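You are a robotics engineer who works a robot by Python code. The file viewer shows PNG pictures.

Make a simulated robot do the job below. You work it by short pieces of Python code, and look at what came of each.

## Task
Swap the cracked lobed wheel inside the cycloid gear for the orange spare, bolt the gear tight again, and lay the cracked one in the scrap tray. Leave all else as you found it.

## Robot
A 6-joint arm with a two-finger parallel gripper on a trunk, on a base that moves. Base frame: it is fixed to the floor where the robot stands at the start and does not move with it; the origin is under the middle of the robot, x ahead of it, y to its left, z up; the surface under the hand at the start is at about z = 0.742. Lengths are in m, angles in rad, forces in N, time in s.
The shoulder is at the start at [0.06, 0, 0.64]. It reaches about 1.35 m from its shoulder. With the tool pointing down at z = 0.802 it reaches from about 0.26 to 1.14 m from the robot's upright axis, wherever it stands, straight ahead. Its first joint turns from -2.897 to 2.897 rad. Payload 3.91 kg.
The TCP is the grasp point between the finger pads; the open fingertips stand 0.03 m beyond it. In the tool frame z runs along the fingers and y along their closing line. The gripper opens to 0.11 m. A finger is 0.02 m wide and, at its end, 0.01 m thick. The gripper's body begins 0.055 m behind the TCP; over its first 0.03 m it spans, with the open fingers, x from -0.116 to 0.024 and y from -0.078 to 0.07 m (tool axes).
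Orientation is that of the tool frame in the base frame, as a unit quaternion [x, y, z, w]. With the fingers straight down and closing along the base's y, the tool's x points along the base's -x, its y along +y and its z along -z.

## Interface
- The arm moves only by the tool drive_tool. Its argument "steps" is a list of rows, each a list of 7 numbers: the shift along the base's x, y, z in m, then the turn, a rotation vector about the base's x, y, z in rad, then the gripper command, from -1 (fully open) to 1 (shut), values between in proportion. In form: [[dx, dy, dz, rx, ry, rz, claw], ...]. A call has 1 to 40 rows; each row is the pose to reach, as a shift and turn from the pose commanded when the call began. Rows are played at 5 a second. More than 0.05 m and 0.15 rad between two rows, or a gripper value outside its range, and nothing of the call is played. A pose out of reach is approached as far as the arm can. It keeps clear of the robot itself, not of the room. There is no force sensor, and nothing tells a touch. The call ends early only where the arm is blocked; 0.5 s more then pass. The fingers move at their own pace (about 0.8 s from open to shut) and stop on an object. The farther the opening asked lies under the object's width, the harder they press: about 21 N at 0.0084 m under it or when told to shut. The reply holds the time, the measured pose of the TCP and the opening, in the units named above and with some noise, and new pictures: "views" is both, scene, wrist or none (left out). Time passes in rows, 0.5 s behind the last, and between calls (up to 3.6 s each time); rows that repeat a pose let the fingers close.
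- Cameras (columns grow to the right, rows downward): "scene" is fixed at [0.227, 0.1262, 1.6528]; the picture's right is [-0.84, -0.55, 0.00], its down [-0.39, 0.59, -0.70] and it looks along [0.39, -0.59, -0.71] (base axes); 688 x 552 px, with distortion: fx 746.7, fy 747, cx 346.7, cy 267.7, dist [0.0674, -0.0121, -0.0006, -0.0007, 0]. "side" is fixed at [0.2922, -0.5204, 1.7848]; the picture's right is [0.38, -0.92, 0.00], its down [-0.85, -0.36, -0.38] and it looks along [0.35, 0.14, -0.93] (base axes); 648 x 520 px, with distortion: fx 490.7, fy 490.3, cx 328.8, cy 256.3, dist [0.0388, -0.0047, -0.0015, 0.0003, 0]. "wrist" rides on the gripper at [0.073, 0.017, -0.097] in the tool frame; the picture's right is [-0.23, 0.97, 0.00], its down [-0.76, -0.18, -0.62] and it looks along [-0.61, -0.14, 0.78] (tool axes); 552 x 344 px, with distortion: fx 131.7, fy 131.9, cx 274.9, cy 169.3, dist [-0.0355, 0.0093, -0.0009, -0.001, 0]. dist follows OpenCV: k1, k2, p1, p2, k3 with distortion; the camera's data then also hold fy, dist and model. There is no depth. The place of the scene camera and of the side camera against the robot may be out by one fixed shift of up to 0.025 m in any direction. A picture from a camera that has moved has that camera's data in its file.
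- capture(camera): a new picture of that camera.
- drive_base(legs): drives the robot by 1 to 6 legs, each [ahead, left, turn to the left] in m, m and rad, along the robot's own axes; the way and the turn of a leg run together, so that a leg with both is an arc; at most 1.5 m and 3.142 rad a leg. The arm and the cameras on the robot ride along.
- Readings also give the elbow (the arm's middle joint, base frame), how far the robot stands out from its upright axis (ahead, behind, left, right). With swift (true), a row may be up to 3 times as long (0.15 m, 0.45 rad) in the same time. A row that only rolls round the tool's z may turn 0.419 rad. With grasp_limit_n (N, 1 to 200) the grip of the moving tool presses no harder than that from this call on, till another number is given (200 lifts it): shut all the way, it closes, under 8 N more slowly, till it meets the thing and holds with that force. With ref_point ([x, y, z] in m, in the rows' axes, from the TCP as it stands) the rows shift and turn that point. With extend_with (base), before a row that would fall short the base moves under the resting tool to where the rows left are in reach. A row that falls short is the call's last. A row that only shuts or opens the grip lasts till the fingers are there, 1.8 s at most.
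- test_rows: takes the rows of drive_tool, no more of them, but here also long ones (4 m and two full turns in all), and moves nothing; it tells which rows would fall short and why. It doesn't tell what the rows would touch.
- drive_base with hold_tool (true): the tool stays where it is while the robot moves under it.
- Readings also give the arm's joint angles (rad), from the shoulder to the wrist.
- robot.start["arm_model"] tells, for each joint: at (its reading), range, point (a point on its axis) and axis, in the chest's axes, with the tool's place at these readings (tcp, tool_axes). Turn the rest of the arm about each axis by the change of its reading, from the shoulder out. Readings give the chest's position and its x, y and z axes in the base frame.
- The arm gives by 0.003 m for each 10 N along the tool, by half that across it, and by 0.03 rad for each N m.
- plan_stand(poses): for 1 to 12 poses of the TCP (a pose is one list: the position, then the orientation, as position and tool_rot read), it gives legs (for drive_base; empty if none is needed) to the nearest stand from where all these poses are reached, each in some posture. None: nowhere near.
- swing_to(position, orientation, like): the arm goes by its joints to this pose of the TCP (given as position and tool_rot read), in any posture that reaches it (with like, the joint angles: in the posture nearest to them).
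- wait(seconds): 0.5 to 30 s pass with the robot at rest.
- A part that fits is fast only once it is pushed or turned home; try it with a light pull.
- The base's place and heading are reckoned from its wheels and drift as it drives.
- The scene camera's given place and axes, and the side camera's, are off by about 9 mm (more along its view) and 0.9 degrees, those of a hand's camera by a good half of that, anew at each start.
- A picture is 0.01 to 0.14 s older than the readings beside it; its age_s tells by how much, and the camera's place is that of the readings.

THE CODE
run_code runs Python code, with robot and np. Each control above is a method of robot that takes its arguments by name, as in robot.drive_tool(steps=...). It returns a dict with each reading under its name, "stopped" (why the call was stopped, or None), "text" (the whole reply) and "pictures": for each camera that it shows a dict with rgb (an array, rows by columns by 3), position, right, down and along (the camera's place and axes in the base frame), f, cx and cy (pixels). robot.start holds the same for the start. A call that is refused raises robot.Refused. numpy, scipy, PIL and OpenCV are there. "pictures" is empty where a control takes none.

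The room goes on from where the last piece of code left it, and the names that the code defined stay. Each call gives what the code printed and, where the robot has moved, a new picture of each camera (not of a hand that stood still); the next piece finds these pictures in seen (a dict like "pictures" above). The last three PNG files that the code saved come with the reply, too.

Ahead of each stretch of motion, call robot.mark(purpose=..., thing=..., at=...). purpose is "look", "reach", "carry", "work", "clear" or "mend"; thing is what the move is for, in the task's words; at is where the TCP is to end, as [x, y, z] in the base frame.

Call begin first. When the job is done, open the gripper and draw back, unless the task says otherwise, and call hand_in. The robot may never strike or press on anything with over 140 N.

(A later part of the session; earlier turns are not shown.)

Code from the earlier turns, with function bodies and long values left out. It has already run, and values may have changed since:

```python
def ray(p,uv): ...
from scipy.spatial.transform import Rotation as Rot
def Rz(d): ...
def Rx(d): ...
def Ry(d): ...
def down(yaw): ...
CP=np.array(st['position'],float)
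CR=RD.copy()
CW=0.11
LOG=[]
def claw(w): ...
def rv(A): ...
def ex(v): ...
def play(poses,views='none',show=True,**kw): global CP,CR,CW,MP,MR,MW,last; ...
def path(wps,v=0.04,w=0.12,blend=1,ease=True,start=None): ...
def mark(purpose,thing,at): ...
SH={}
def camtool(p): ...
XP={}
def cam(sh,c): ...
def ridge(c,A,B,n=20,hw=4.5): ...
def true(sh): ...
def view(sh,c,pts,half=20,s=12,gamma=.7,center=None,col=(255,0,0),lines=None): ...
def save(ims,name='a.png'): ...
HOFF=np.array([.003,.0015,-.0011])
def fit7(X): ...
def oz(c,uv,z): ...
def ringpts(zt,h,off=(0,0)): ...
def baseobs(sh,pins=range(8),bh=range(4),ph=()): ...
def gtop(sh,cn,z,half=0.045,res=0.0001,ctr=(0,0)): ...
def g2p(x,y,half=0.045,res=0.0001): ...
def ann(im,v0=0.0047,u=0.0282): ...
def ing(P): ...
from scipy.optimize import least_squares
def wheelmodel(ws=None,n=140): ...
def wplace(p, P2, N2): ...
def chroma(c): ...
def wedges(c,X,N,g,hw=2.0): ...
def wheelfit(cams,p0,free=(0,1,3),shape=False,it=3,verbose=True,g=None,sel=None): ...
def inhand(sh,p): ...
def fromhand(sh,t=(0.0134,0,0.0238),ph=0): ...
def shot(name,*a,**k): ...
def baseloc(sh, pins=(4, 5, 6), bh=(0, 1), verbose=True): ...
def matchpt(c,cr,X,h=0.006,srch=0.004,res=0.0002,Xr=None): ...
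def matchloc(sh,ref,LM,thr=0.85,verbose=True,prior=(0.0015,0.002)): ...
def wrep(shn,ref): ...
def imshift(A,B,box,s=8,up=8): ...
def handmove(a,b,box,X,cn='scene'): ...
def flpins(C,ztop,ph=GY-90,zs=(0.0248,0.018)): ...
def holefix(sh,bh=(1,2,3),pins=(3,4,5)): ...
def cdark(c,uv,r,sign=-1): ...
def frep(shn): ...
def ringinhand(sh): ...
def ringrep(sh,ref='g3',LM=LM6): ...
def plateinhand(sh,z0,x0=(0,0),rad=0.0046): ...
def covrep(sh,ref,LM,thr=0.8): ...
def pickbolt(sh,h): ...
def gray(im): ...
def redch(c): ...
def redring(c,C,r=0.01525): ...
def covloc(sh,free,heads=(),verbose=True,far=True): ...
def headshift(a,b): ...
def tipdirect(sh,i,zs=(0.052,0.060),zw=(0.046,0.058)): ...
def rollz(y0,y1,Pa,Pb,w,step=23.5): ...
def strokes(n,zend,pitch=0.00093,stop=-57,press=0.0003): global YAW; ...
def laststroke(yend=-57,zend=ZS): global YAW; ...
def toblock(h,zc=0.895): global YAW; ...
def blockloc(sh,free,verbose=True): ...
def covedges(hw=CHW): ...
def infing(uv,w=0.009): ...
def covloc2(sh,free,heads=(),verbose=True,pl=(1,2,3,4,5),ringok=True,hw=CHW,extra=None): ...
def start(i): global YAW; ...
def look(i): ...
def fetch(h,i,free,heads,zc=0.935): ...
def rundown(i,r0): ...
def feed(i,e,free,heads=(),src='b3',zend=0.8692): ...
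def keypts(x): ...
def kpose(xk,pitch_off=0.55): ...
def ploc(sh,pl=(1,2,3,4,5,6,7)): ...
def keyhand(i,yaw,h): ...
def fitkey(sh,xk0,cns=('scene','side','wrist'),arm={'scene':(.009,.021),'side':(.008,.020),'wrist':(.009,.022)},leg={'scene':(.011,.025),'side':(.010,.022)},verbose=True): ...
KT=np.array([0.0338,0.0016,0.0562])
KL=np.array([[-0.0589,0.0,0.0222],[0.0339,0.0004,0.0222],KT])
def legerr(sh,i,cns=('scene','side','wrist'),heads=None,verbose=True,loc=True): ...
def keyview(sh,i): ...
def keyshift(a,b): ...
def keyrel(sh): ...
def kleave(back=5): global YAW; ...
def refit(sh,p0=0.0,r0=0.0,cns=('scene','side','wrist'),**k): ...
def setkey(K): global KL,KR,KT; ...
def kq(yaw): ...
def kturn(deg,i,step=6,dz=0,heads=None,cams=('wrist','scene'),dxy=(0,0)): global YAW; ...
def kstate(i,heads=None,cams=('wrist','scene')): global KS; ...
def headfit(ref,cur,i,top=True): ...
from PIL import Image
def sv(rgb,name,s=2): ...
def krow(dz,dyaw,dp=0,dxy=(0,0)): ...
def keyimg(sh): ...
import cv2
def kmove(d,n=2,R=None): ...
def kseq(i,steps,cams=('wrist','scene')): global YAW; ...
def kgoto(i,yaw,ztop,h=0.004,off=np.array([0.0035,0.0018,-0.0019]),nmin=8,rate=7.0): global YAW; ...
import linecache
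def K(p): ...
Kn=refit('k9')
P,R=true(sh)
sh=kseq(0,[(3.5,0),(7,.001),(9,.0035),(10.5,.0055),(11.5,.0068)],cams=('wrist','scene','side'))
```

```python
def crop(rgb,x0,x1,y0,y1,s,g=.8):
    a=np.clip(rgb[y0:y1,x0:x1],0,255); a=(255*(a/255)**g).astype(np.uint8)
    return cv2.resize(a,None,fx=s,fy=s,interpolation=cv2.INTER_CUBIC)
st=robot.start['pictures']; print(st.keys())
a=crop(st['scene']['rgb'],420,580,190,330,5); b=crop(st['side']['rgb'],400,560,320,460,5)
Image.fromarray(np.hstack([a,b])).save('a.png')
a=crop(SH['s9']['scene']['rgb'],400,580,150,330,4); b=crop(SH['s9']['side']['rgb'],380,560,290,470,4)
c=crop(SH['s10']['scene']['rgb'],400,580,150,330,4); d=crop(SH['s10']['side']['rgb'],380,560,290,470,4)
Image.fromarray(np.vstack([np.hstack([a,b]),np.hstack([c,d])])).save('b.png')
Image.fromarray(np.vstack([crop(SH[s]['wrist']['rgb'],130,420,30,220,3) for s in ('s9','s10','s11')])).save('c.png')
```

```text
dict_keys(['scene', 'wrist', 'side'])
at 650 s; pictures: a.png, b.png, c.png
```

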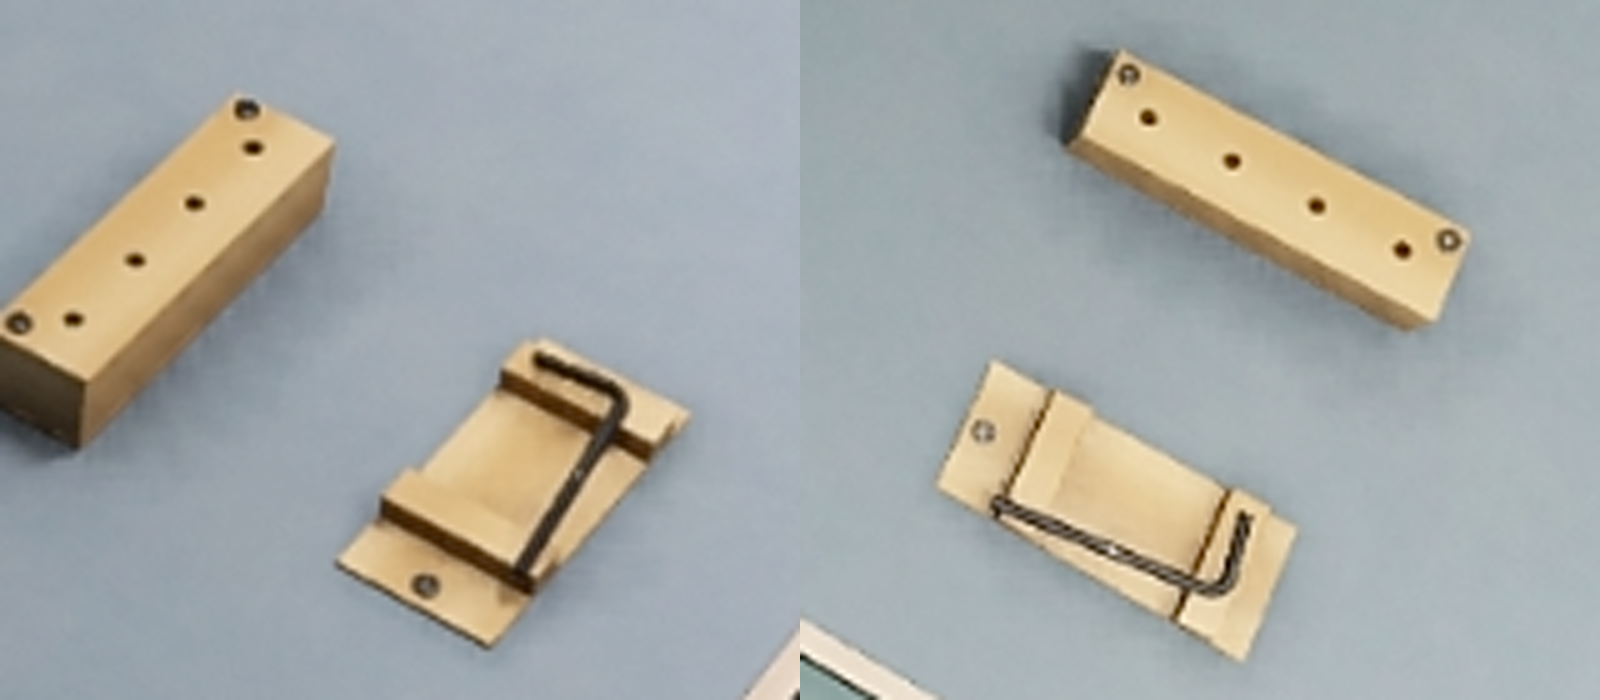

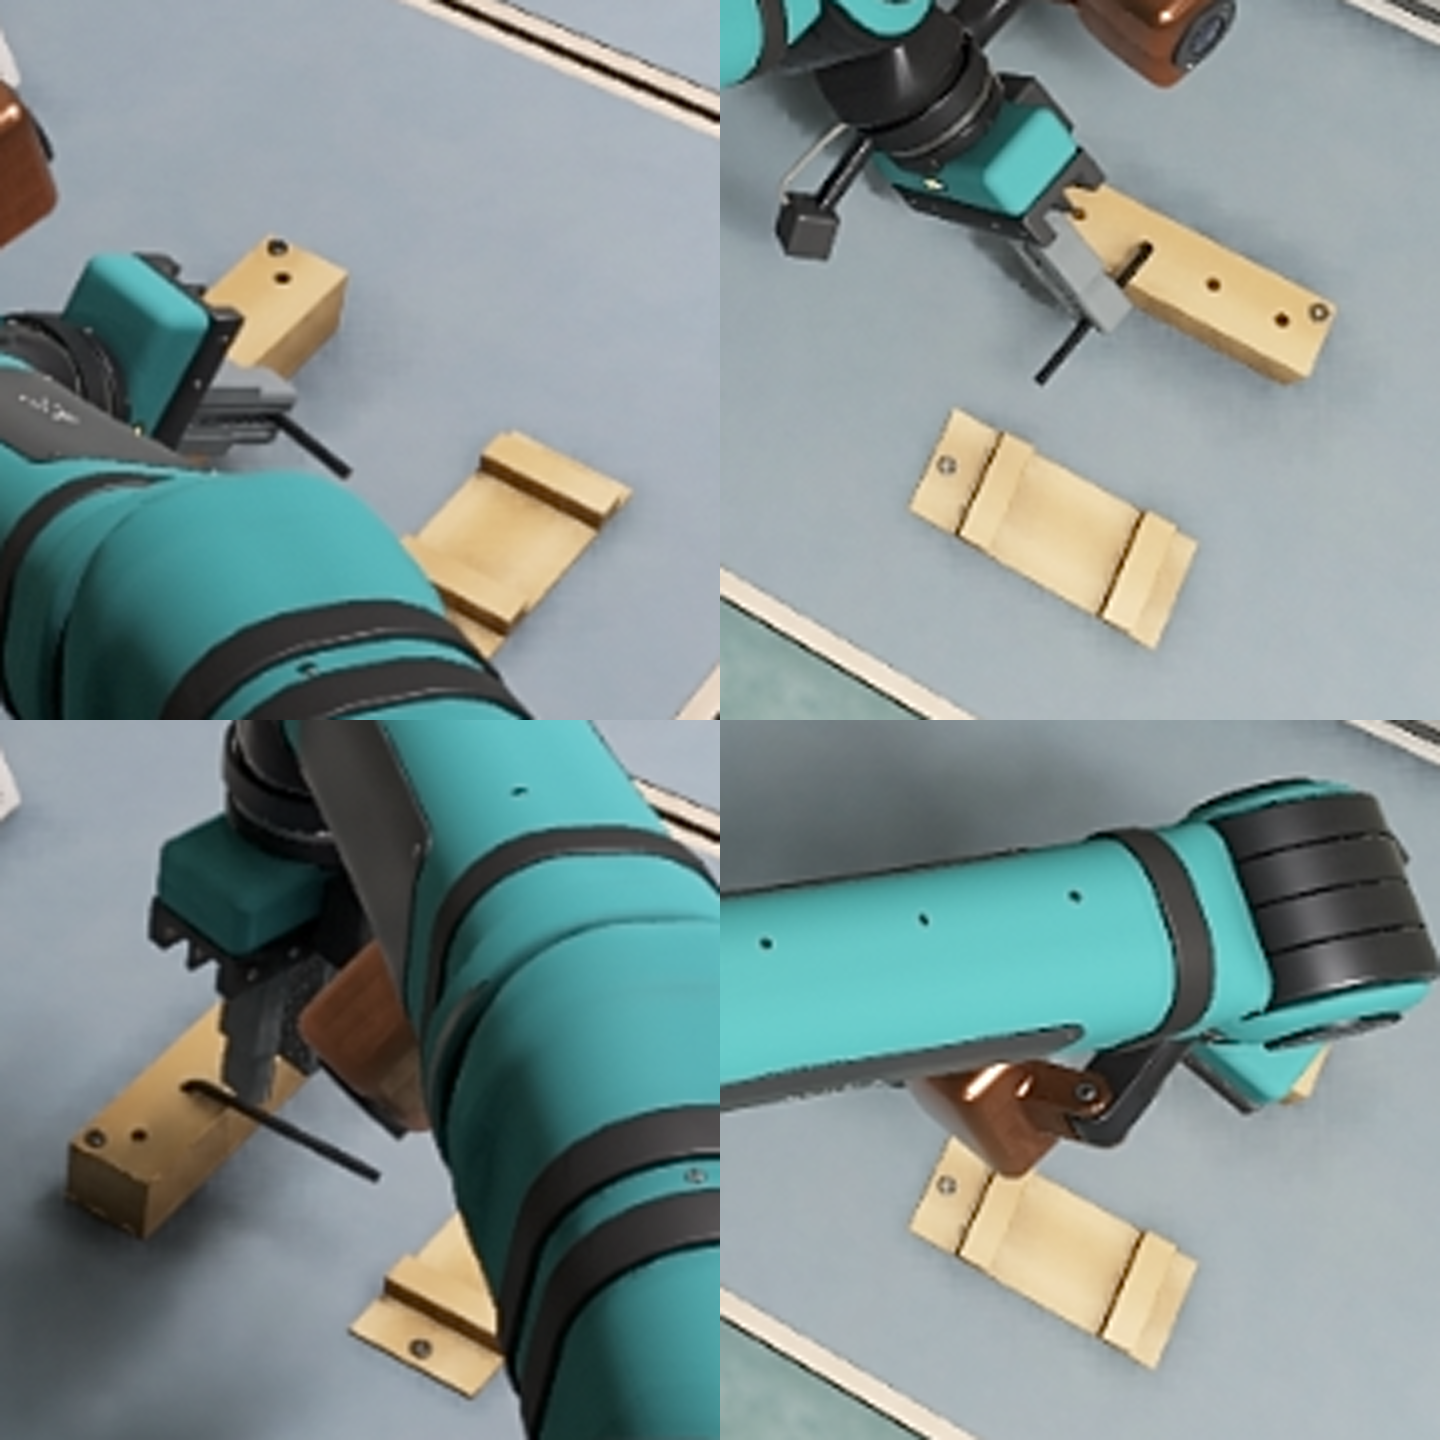

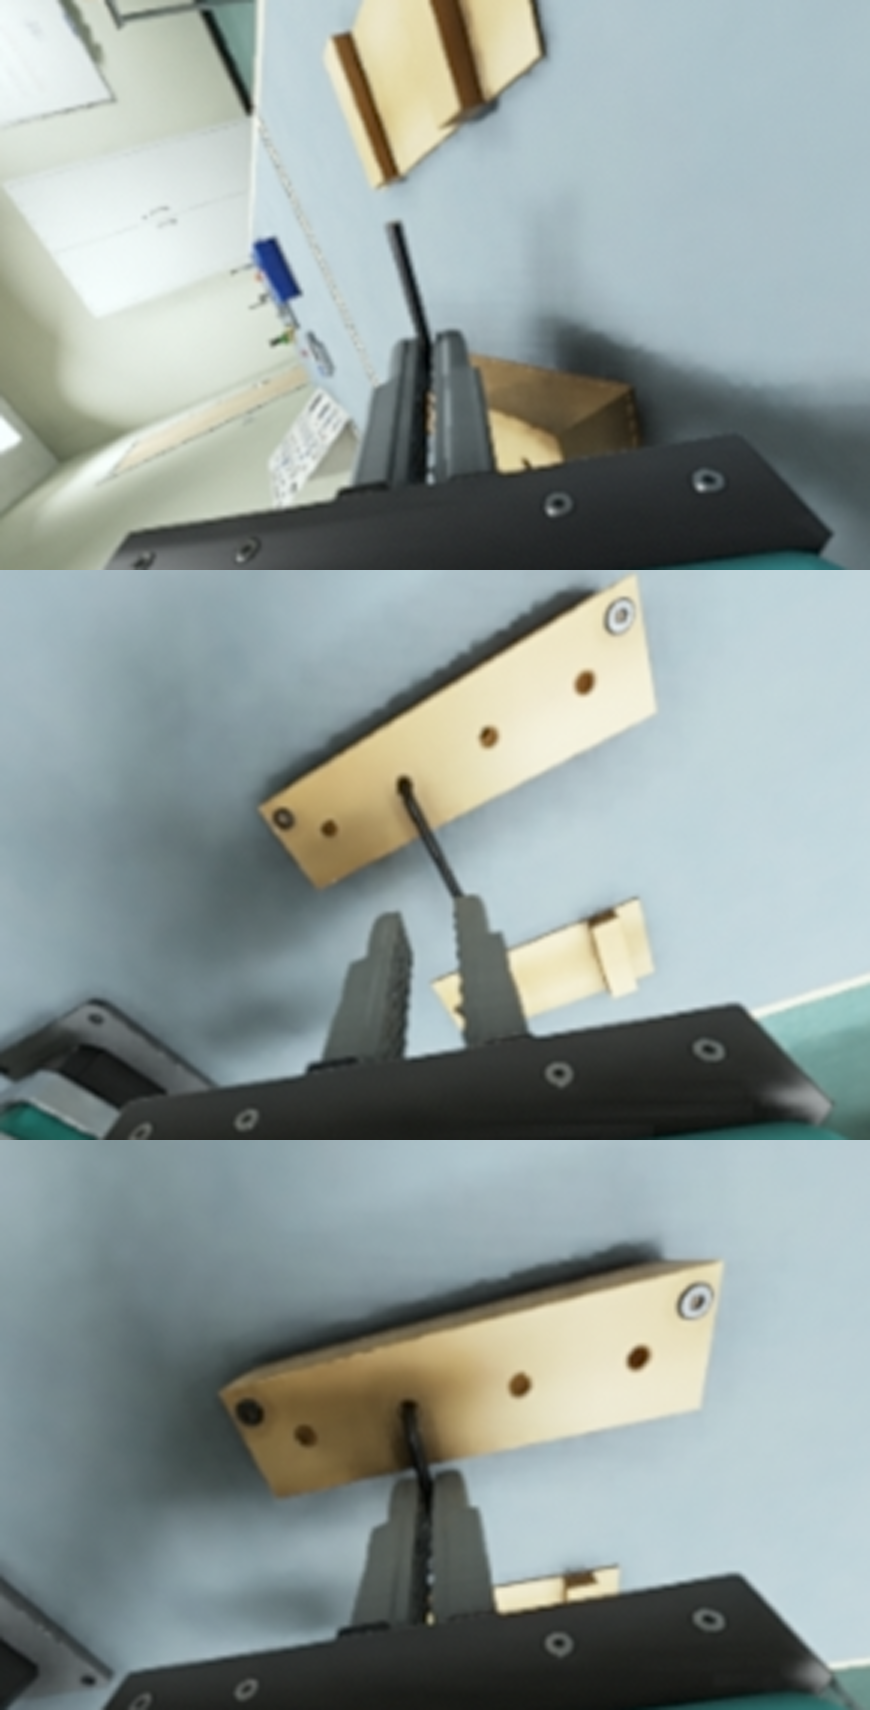

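```python
H1=XP['H1'].copy(); Qv=kq(-200)
T0=CP+CR@KT; T1=H1+HOFF+[0,0,.007]
def tp(p,Q): return np.array(p)-Q@KT
Qa=ex(rv(Qv@CR.T)*.15)@CR; Qb=ex(rv(Qv@CR.T)*.85)@CR
wps=[(tp(T0+[0,-.002,.008],CR),CR,0.0,.008),(tp(T0+[.002,-.045,.012],Qa),Qa,0.0,.03),(tp(T1+[-.002,.035,.022],Qb),Qb,0.0,.036),(tp(T1+[0,.003,.006],Qv),Qv,0.0,.02),(tp(T1,Qv),Qv,0.0,.008)]
ps=path(wps,v=.036,w=.12)
rows=[[float(x) for x in np.r_[P-CP,rv(R@CR.T),claw(w)]] for P,R,w in ps]
print(len(rows),robot.test_rows(steps=rows)['text'][:300])
mark('carry','hex key',wps[-1][0])
play(ps); YAW=-200
shot('m1',6,('wrist','scene','side')); blockloc('m1',[0,2,3])
Kn=refit('m1',cns=('scene','wrist')); P,R=true('m1'); print('tip-H1 (hand)',np.round((P+R@KT-H1)*1e3,1),'(refit)',np.round((P+R@Kn[2]-H1)*1e3,1))
```

```text
12 every row is in reach
t 652.6 pos [ 0.5511 -0.7096  0.838 ] err mm [-0.9 -0.9 -0.9] rot mrad [1. 5. 1.] w 0.0041 q [0.998, 0.463, 0.0, 1.382, 0.138, 1.234, 2.445]
locate [ 1.1  0.2  0.3 -0.3 -0.1  1.1] n 3 [71] rms 0.39
[('scene', True, -0.05, 2.9), ('scene', False, -0.0, 3.4), ('wrist', True, -0.01, 5.4)] [160.1   0.1   0.4]
corner [34.47  0.12 28.14] tip [30.26  2.59 61.79] arm [-0.992 -0.008 -0.124] leg [-0.124  0.073  0.99 ]
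Traceback (most recent call last):
  File "code213", line 12, in <module>
    Kn=refit('m1',cns=('scene','wrist')); P,R=true('m1'); print('tip-H1 (hand)',np.round((P+R@KT-H1)*1e3,1),'(refit)',np.round((P+R@Kn[2]-H1)*1e3,1))
  File "code171", line 8, in refit
    save([view(sh,'wrist',ln,half=24,s=13,center=Cn),view(sh,'scene',ln,half=20,s=15,center=Cn-[0,0,.012])]+([view(sh,'side',ln,half=15,s=20,center=Cn-[0,0,.012])] if 'side' in cns else []))
          ~~~~^^^^^^^^^^^^^^^^^^^^^^^^^^^^^^^^^^^^^^
  File "code19", line 7, in view
    a=crop(q,(x0,y0,x0+2*hx,y0+2*hy),s,None,gamma=gamma,grid=10)
TypeError: crop() got an unexpected keyword argument 'gamma'
at 653 s; pictures: scene, wrist, side
```

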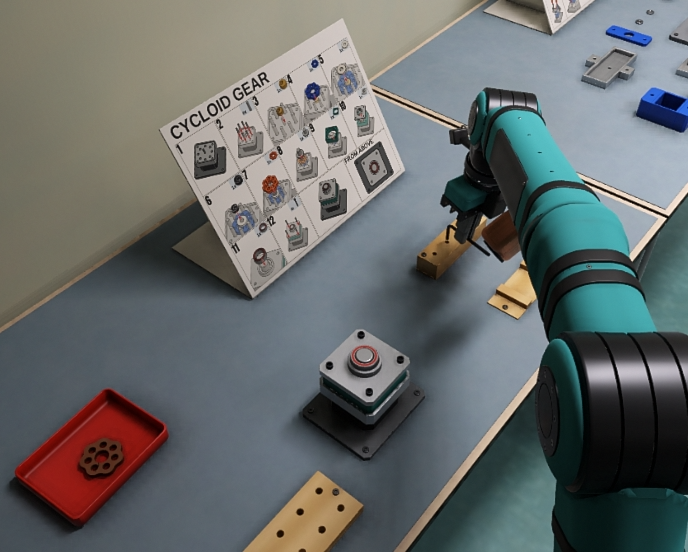

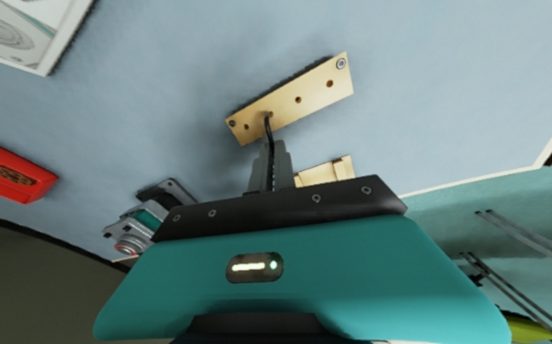

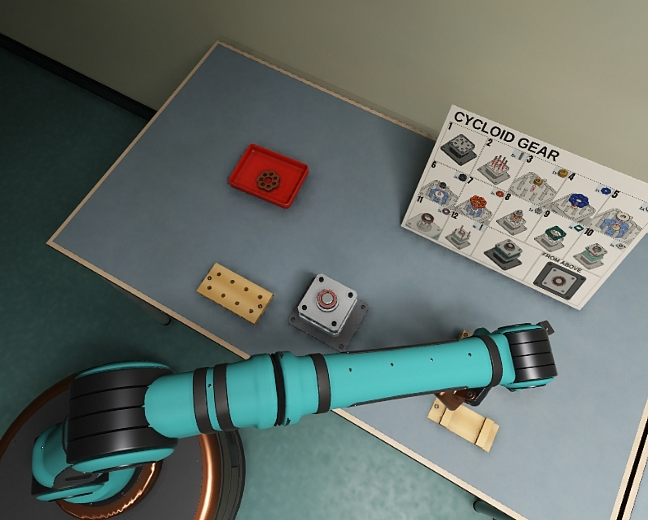

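```python
crop2=crop
import re
def restore(name):
    best=None
    for i in range(1,212):
        src=''.join(linecache.getlines('code%d'%i))
        import ast
        try: tree=ast.parse(src)
        except Exception: continue
        for nd in tree.body:
            if isinstance(nd,ast.FunctionDef) and nd.name==name: best=(i,ast.get_source_segment(src,nd))
    print('from',best[0]); exec(best[1],globals())
restore('crop')
Kn=refit('m1',cns=('scene','wrist')); P,R=true('m1'); print('tip-H1 (hand)',np.round((P+R@KT-H1)*1e3,1),'(refit)',np.round((P+R@Kn[2]-H1)*1e3,1),'cmd-true',np.round((CP-P)*1e3,1))
Cn=P+R@Kn[1]; tip=P+R@Kn[2]; pts=[Cn,tip,H1]
save([view('m1','wrist',pts,half=24,s=13,center=Cn),view('m1','scene',pts,half=20,s=15,center=Cn-[0,0,.02])])
```

```text
from 2
[('scene', True, -0.05, 2.9), ('scene', False, -0.0, 3.4), ('wrist', True, -0.01, 5.4)] [160.1   0.1   0.4]
corner [34.47  0.12 28.14] tip [30.26  2.59 61.79] arm [-0.992 -0.008 -0.124] leg [-0.124  0.073  0.99 ]
tip-H1 (hand) [ 0.3 -0.8  4.7] (refit) [ 1.  -1.   4.9] cmd-true [2.4 2.4 1. ]
at 653 s; pictures: a.png
```

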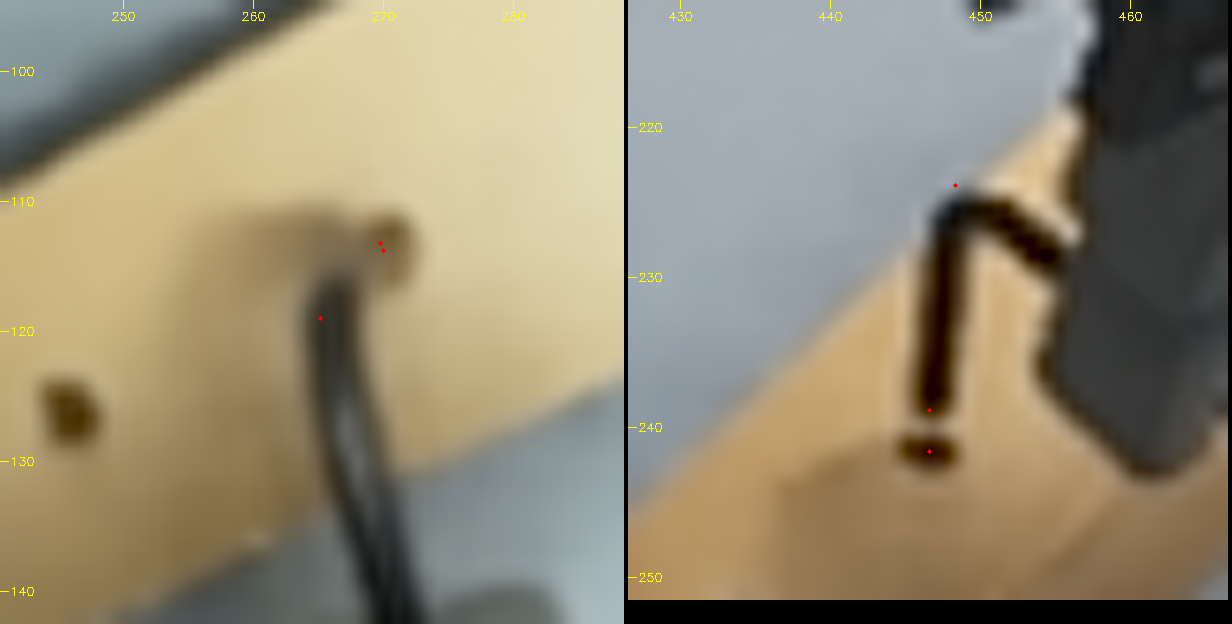

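```python
setkey((np.array(KL)+Kn)/2)
mark('carry','hex key',CP+[0,0,-.033])
kmove([-.0005,.0006,-.0048],2)
shot('m2',6,('wrist','scene')); blockloc('m2',[0,2,3])
Kn=refit('m2',cns=('scene','wrist')); P,R=true('m2'); print('tip-H1 (hand)',np.round((P+R@KT-H1)*1e3,1),'(refit)',np.round((P+R@Kn[2]-H1)*1e3,1),'cmd-true',np.round((CP-P)*1e3,1))
Cn=P+R@Kn[1]; tip=P+R@Kn[2]; pts=[Cn,tip,H1]
save([view('m2','wrist',pts,half=24,s=13,center=Cn),view('m2','scene',pts,half=20,s=15,center=Cn-[0,0,.02])])
```

```text
t 653.4 pos [ 0.5501 -0.7087  0.8329] err mm [-1.4 -0.6 -1.2] rot mrad [1. 5. 1.] w 0.0041 q [0.997, 0.463, 0.0, 1.393, 0.138, 1.225, 2.445]
locate [ 0.2 -1.2  0.2 -0.8  0.1  0.4] n 3 [71] rms 0.37
[('scene', True, 0.05, 3.0), ('scene', False, -0.0, 3.4), ('wrist', True, -0.02, 5.2)] [160.2   0.1   0.2]
corner [34.42  0.07 28.34] tip [30.2   2.44 61.99] arm [-0.992 -0.007 -0.124] leg [-0.124  0.07   0.99 ]
tip-H1 (hand) [0.1 0.7 0.4] (refit) [0.5 0.8 0.3] cmd-true [2.5 1.5 0.6]
at 653 s; pictures: scene, wrist, side, a.png
```

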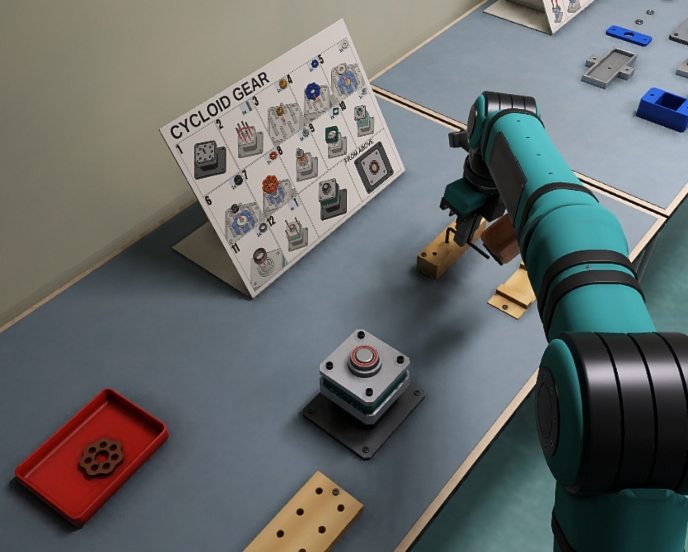

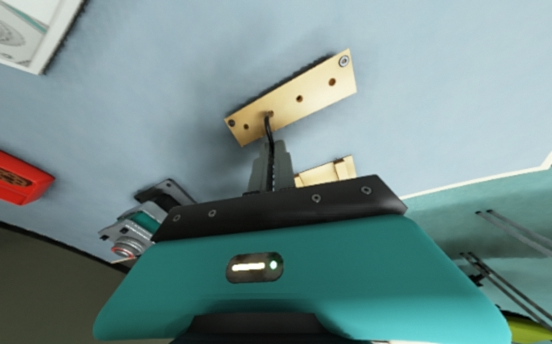

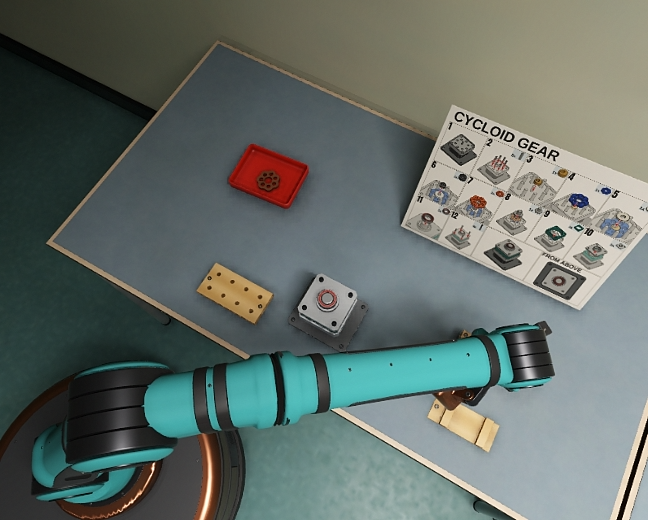

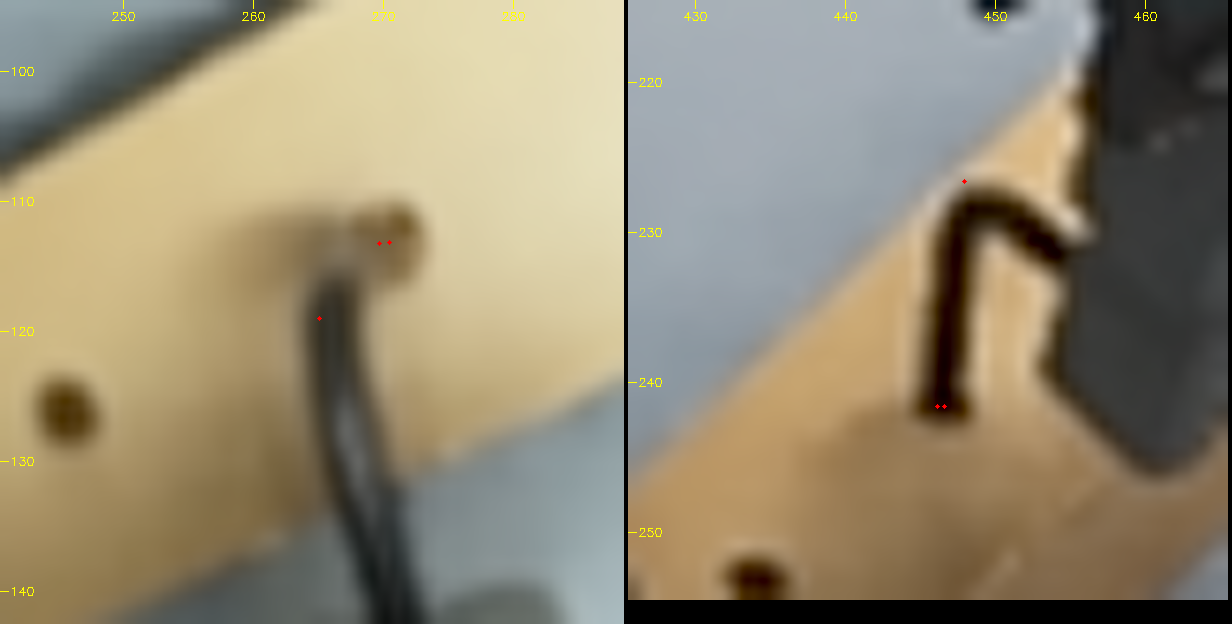

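```python
piv=CP+CR@KT
play([(tp(piv+d,CR),CR,0.0) for d in ([-.0002,-.0004,-.0004],[-.0002,-.0004,-.0025],[-.0002,-.0004,-.0055])])
shot('m3',6,('wrist','scene')); blockloc('m3',[0,2,3])
Kn=refit('m3',cns=('scene','wrist'),leg={'scene':(.009,.020)}); P,R=true('m3'); print('tip-H1 (hand)',np.round((P+R@KT-H1)*1e3,1),'(refit)',np.round((P+R@Kn[2]-H1)*1e3,1),'cmd-true',np.round((CP-P)*1e3,1))
Cn=P+R@Kn[1]; tip=P+R@Kn[2]; pts=[Cn,tip,H1]
save([view('m3','wrist',pts,half=24,s=13,center=Cn),view('m3','scene',pts,half=20,s=15,center=Cn-[0,0,.02])])
```

```text
t 654.5 pos [ 0.5491 -0.7099  0.8285] err mm [-2.2 -1.4 -0.1] rot mrad [-0.  1.  3.] w 0.0041 q [1.0, 0.463, 0.0, 1.4, 0.143, 1.216, 2.438]
locate [ 0.5 -0.6  0.1 -0.5  0.1  1.3] n 3 [69] rms 0.37
[('scene', True, -0.07, 3.0), ('scene', False, -0.0, 3.4), ('wrist', True, -0.05, 5.1)] [160.2   0.6   0. ]
corner [34.44  0.03 28.03] tip [30.41  2.31 61.72] arm [-0.993 -0.007 -0.119] leg [-0.119  0.067  0.991]
tip-H1 (hand) [-0.7  0.1 -3.4] (refit) [-0.1  0.2 -3.2] cmd-true [ 3.3  1.6 -1. ]
at 655 s; pictures: scene, wrist, side, a.png
```

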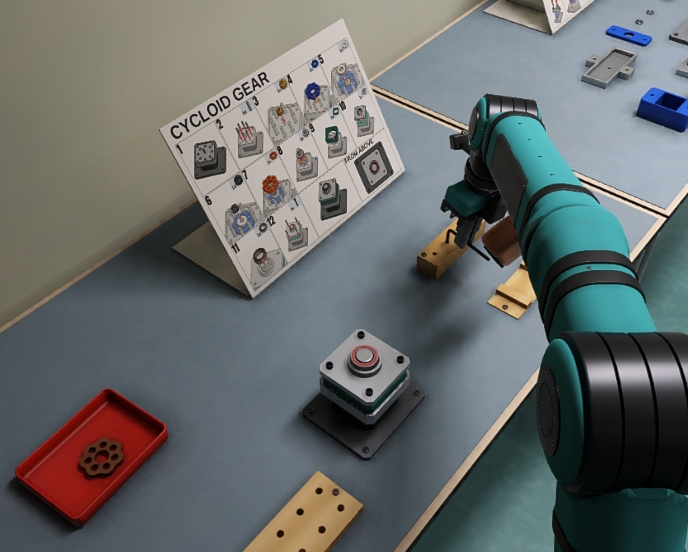

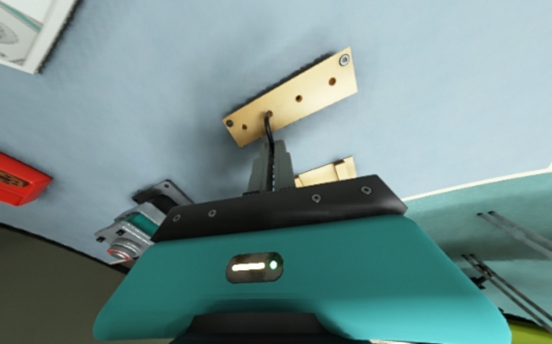

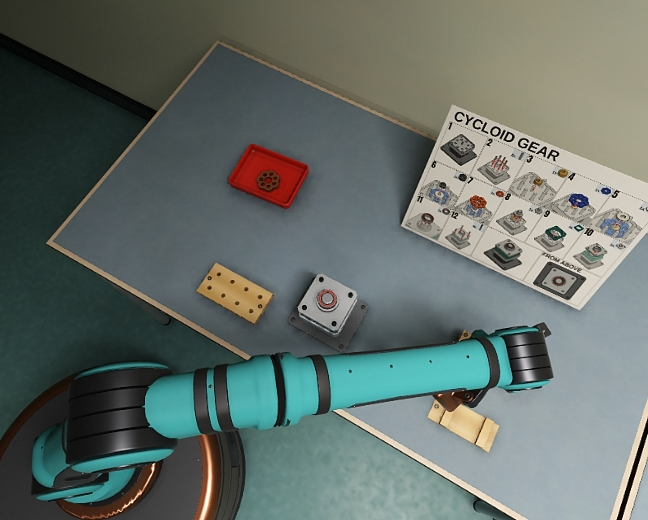

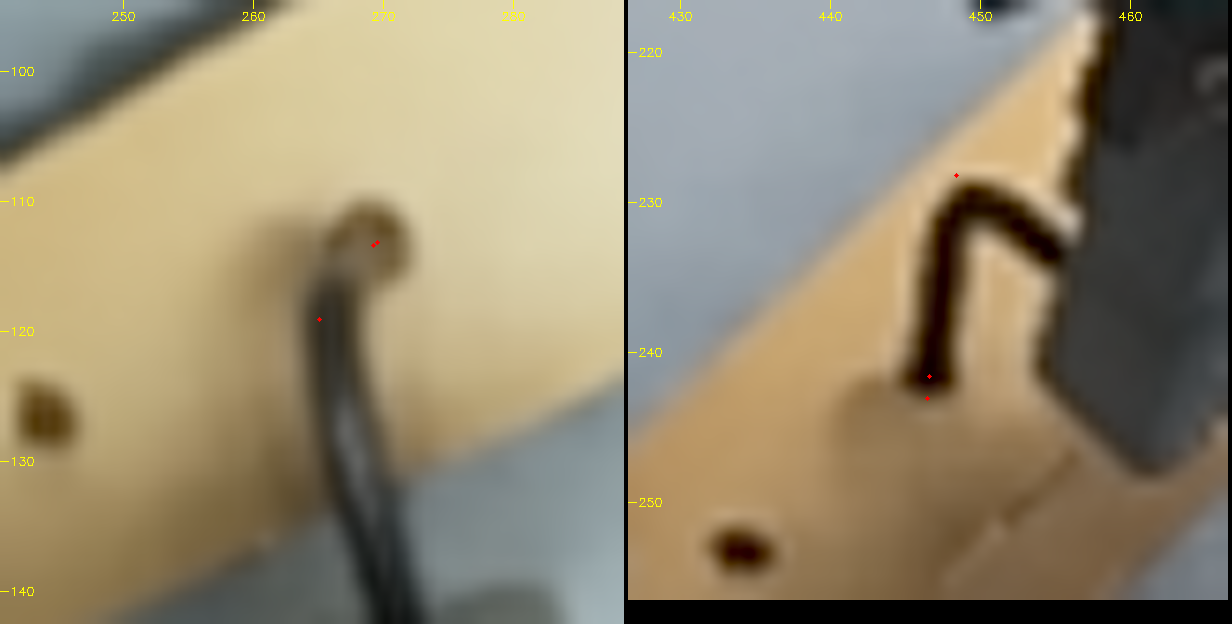

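```python
piv=CP+CR@KT
play([(tp(piv+[.0001,0,-z],CR),CR,0.0) for z in (.003,.008,.014,.019,.0225,.0245)])
shot('m4',6,('wrist','scene')); blockloc('m4',[0,2,3]); P,R=true('m4')
print('corner',np.round(P+R@KL[1],4),'long tip',np.round(P+R@KL[0],4),'cmd-true',np.round((CP-P)*1e3,1))
pts=[P+R@(KL[1]+(KL[0]-KL[1])*t) for t in np.linspace(0,1,9)]+[H1]
save([view('m4','wrist',pts,half=24,s=13,center=P+R@KL[1]),view('m4','scene',pts,half=30,s=10,center=P+R@(KL[1]+KL[0])/2)])
```

```text
t 656.0 pos [ 0.5493 -0.7099  0.8063] err mm [-2.1 -1.4  2.2] rot mrad [-2. -1.  0.] w 0.004 q [1.0, 0.469, 0.0, 1.429, 0.147, 1.175, 2.435]
locate [-0.  -0.5 -0.2 -0.4  0.2  1.5] n 3 [66] rms 0.43
corner [ 0.5841 -0.7213  0.7833] long tip [ 0.4968 -0.6897  0.7826] cmd-true [ 3.3  1.5 -2.5]
at 656 s; pictures: scene, wrist, side, a.png
```

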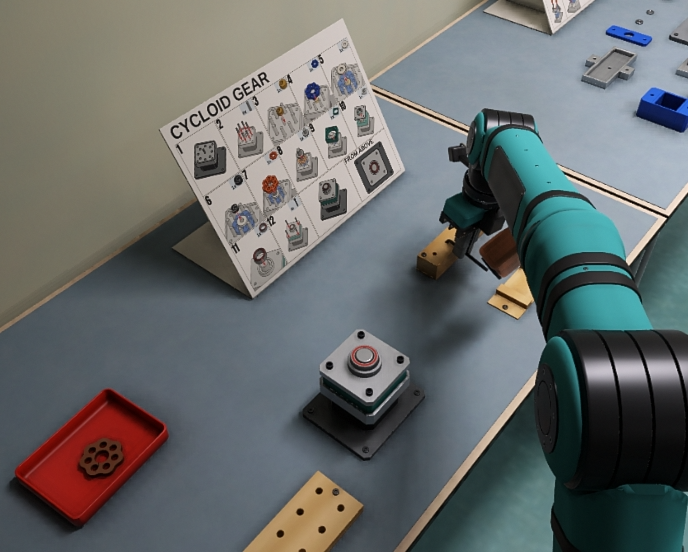

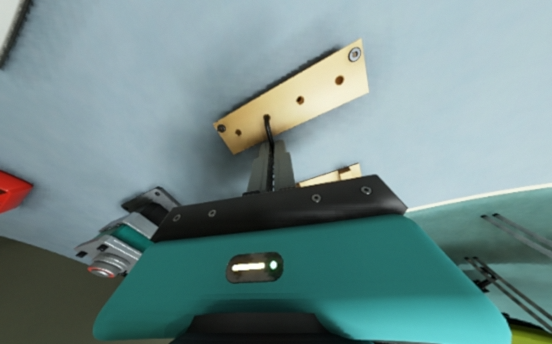

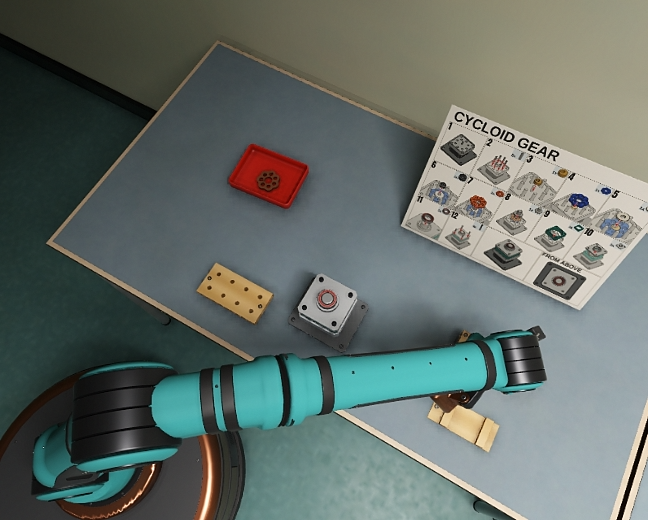

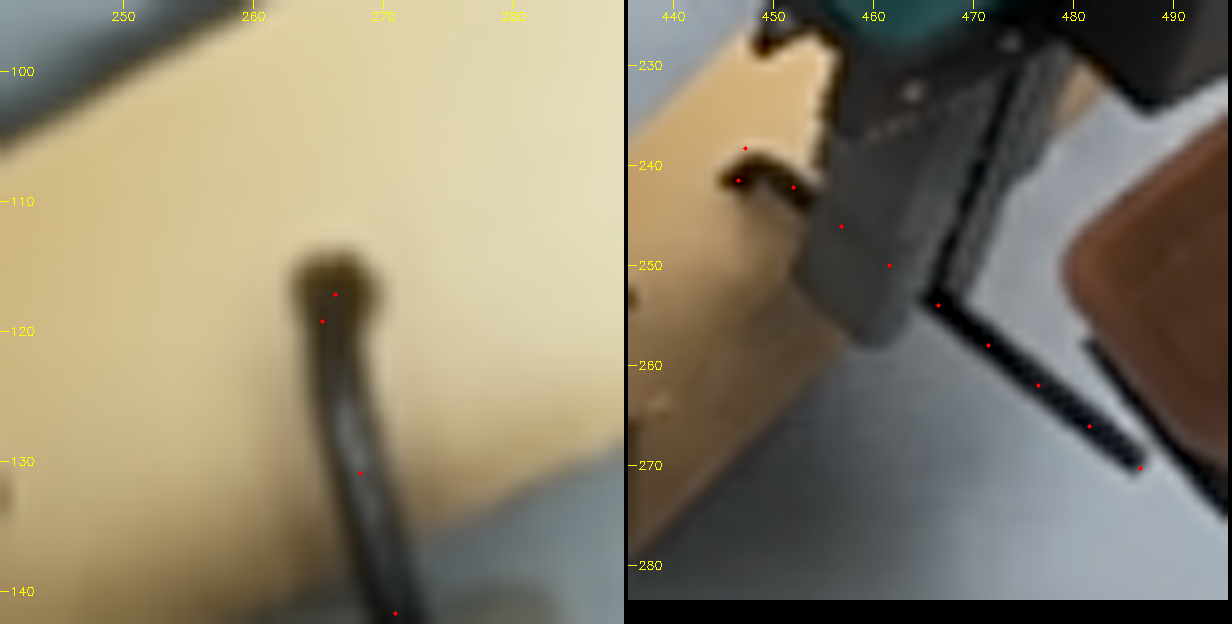

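```python
Qh=Rz(70)@Ry(90)@down(-90)@Rx(-30)
print(np.round(np.degrees(rv(down(-20).T@Qh)),1))
tl=np.degrees(rv(down(-20).T@Qh))[0]
Cn0=np.r_[H1[:2],0.7810]; dk=Qh[:,0]
Pg=Cn0+dk*0.0438-Qh[:,2]*0.026+HOFF
Ppre=Pg-Qh[:,2]*0.024+[0,0,.002]
Pa=CP.copy(); Ra=CR.copy(); res=rv(down(-200).T@Ra)
mark('clear','hex key',Pa+[0,0,.02])
ps=[(Pa,Ra,0.012),(Pa,Ra,0.016),(Pa-Ra[:,2]*.006,Ra,0.018),(Pa-Ra[:,2]*.018,Ra,0.018)]
n=27; A=ps[-1][0]; B1_=A+[0,.0,.04]; B2_=Ppre-Qh[:,2]*.03+[0,0,.035]
ps2=[]
for k in range(1,n+1):
    t=k/n; u=np.interp(t,[0,.06,.92,1],[0,.035,.965,1])
    p=(1-u)**3*A+3*(1-u)**2*u*B1_+3*(1-u)*u*u*B2_+u**3*Ppre
    s=np.clip((u-.15)/.85,0,1); s=.7*s+.3*(.5-.5*np.cos(np.pi*s))
    R=down(-200+180*u)@Rx(tl*s)@ex(res*max(0,1-u*3))
    ps2.append((p,R,0.018))
allp=ps+ps2
print('max step',max(np.linalg.norm(rv(b[1]@a[1].T)) for a,b in zip(allp,allp[1:])))
box=np.array([[x,y,z] for x in(-.116,.024) for y in(-.078,.07) for z in(-.055,-.12)]); fing=np.array([[x,y,.03] for x in(-.01,.01) for y in(-.019,.019)])
print('low body',np.round([min((P+box@R.T)[:,2]) for P,R,w in ps2],3)); print('low tips',np.round([min((P+fing@R.T)[:,2]) for P,R,w in ps2],3))
rows=[[float(x) for x in np.r_[P-CP,rv(R@CR.T),claw(w)]] for P,R,w in allp]
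print(len(rows),robot.test_rows(steps=rows)['text'][:400]); print(Pg,Ppre)
```

```text
[60.  0. -0.]
max step 0.13842234459262465
low body [0.86  0.865 0.872 0.878 0.882 0.885 0.886 0.887 0.887 0.885 0.881 0.876 0.871 0.866 0.86  0.853 0.846 0.838 0.831 0.823 0.814 0.806 0.797 0.789 0.781 0.777
 0.774]
low tips [0.792 0.796 0.8   0.804 0.807 0.809 0.811 0.813 0.814 0.814 0.814 0.814 0.813 0.812 0.811 0.809 0.807 0.805 0.803 0.8   0.796 0.793 0.789 0.784 0.78  0.778
 0.775]
31 would fall short: row 30, 31 (row 30: joint 6 at its end (1 is at the shoulder); short by 0.001 m and 2.286 rad; another posture of the arm reaches the last pose; with extend_with the robot looks for a place from which the rows are in reach)
[ 0.5542 -0.6838  0.7929] [ 0.5613 -0.6643  0.8069]
at 656 s; pictures: scene, wrist, side
```

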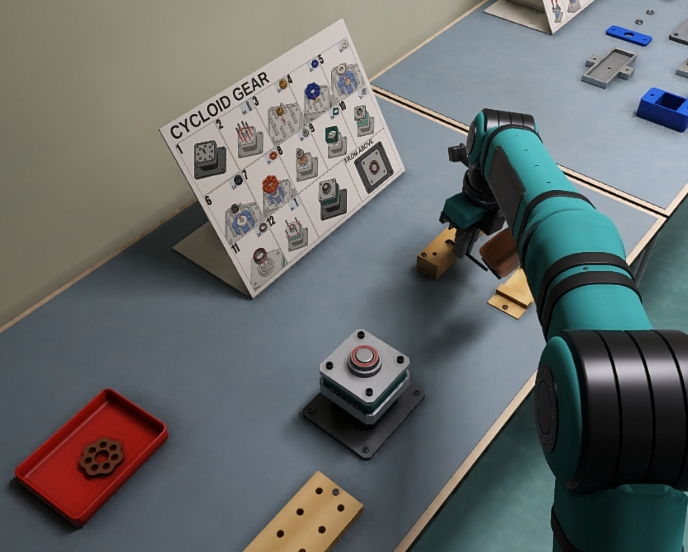

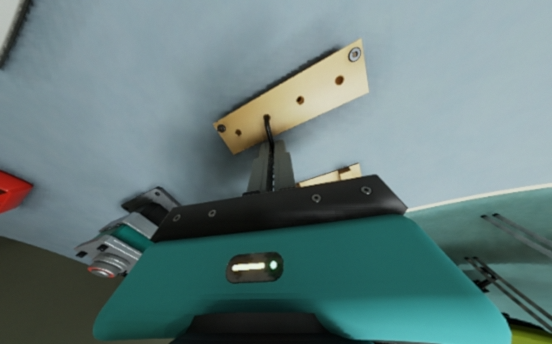

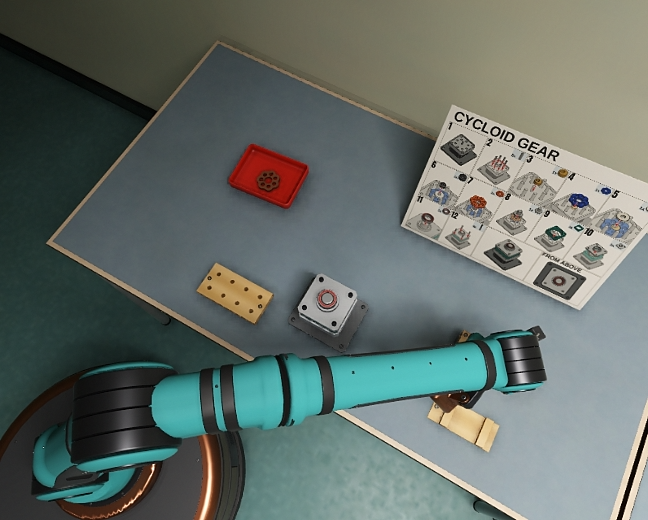

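```python
def mkrows(poses):
    rows=[]; prev=np.zeros(3)
    for P,R,w in poses:
        r=rv(R@CR.T); a=np.linalg.norm(r)
        if a>1e-6:
            alt=r-2*np.pi*r/a
            if np.linalg.norm(alt-prev)<np.linalg.norm(r-prev): r=alt
        prev=r; rows.append([float(x) for x in np.r_[P-CP,r,claw(w)]])
    return rows
def play2(poses):
    global CP,CR,CW,MP,MR,MW,last
    r=robot.drive_tool(steps=mkrows(poses),views='none'); last=r
    CP,CR,CW=np.array(poses[-1][0],float),np.array(poses[-1][1]),poses[-1][2]
    MP=np.array(r['position']); MR=Rot.from_quat(r['tool_rot']).as_matrix(); MW=r['gripper_width']
    LOG.append(dict(t=r['t'],CP=CP.copy(),CR=CR.copy(),CW=CW,MP=MP,MR=MR,MW=MW,q=r['joint angles']))
    print('t',r['t'],'pos',MP,'err mm',np.round((MP-CP)*1e3,1),'rot mrad',np.round(rv(MR@CR.T)*1e3,0),'w',MW,'q',r['joint angles'])
    if r['stopped']: print('STOPPED',r['stopped'],r['text']); raise RuntimeError('stopped')
Pg=Cn0+dk*0.049-Qh[:,2]*0.026+HOFF; Ppre=Pg-Qh[:,2]*0.022+[0,0,.002]
B1_=A+[0,.0,.045]; B2_=Ppre-Qh[:,2]*.03+[0,0,.035]; ps2=[]; n=28
for k in range(1,n+1):
    t=k/n; u=np.interp(t,[0,.06,.92,1],[0,.035,.965,1])
    p=(1-u)**3*A+3*(1-u)**2*u*B1_+3*(1-u)*u*u*B2_+u**3*Ppre
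    s=np.clip((u-.15)/.85,0,1); s=.7*s+.3*(.5-.5*np.cos(np.pi*s))
    ps2.append((p,down(-200+180*u)@Rx(tl*s)@ex(res*max(0,1-u*3)),0.018))
allp=ps+ps2
bar=np.array([Cn0+dk*t for t in np.linspace(0,.093,40)])
def fdist(P,R,w):
    q=(bar+HOFF-P)@R; d=np.c_[np.maximum(abs(q[:,0])-.01,0),np.maximum(np.maximum(w/2-abs(q[:,1]),abs(q[:,1])-w/2-.012),0),np.maximum(q[:,2]-.03,0)]
    return np.linalg.norm(d,axis=1).min()
print(np.round([fdist(*x)*1e3 for x in allp],0))
rows=mkrows(allp); print('max rv step',max(np.linalg.norm(np.subtract(a[3:6],b[3:6])) for a,b in zip(rows,rows[1:])))
txt=robot.test_rows(steps=rows)['text']; print(txt[:300])
```

```text
[ 6.  8.  9. 14. 16. 19. 23. 27. 30. 32. 33. 34. 35. 36. 36. 37. 38. 39. 40. 41. 41. 41. 41. 40. 38. 36. 33. 30. 26. 23. 22. 20.]
max rv step 0.1430772656577904
every row is in reach
at 656 s; pictures: scene, wrist, side
```

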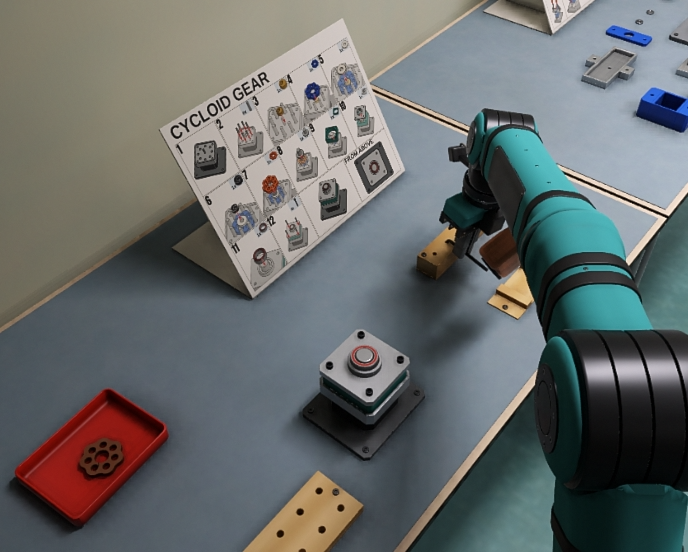

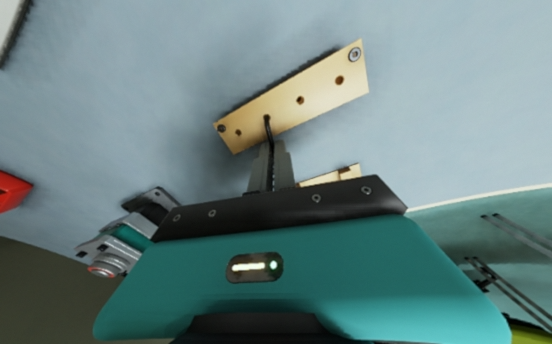

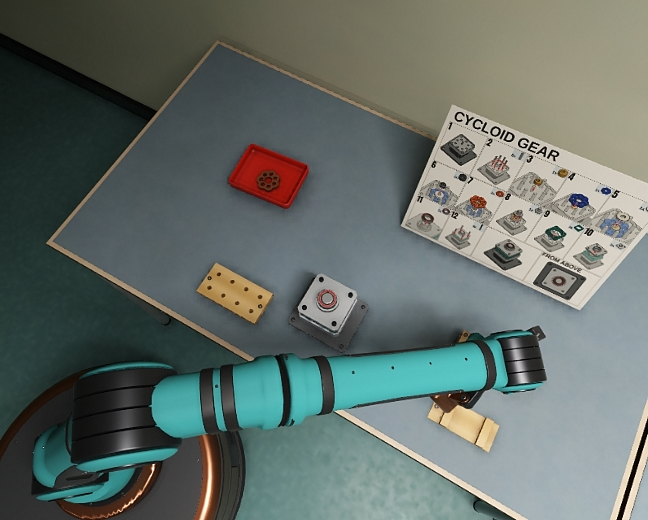

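```python
mark('clear','hex key',ps[-1][0])
play2(ps)
shot('m5',6,('wrist','scene','side')); blockloc('m5',[0,2,3]); P,R=true('m5')
def barfit(sh,x0,segs,verbose=True):
    """x: yaw(deg) of long arm from the corner, z at corner, slope, lateral shift"""
    x=np.array(x0,float)
    def geo(x):
        d=np.array([np.cos(np.radians(x[0])),np.sin(np.radians(x[0])),x[2]]); n_=np.array([-d[1],d[0],0]); return np.r_[H1[:2],x[1]]+n_*x[3],d/np.linalg.norm(d)
    for it in range(3):
        C,d=geo(x); ob=[]
        for cn,a,b in segs:
            c=cam(sh,cn); uv,w_=ridge(c,C+d*a,C+d*b,6,4.5); ob.append((c,uv,cn,w_))
        def f(x):
            C,d=geo(x); r=[]
            for c,uv,cn,_ in ob:
                for q in uv:
                    rr=np.ravel(ray(c,q)); n_=np.cross(rr,d); n_/=np.linalg.norm(n_); r.append((C-c['position'])@n_*1e3/(2 if cn=='side' else 1))
            return np.r_[r,(x[1]-.7808)/.003,(x[2]+.02)/.04,x[3]/.0012]
        s=least_squares(f,x,loss='soft_l1',f_scale=.3,x_scale=[1,1e-3,.01,1e-3]); x=s.x
    if verbose: print('bar',np.round(x,4),[(cn,round(float(s.fun[6*k:6*k+6].mean()),2),round(float(s.fun[6*k:6*k+6].std()),2),round(float(w_),1)) for k,(c,uv,cn,w_) in enumerate(ob)])
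    return x,geo(x)
pts=[Cn0+dk*t for t in np.linspace(0,.093,9)]+[H1]
save([view('m5','wrist',pts,half=30,s=10,center=Cn0+dk*.02),view('m5','scene',pts,half=30,s=10,center=Cn0+dk*.045)])
```

```text
t 657.6 pos [ 0.5454 -0.7094  0.8242] err mm [-3.4 -0.6  2.3] rot mrad [-2.  1. -2.] w 0.0182 q [1.004, 0.461, 0.0, 1.414, 0.143, 1.203, 2.438]
locate [-1.   1.  -1.   0.2  0.3  2. ] n 3 [70] rms 0.44
at 658 s; pictures: scene, wrist, side, a.png
```

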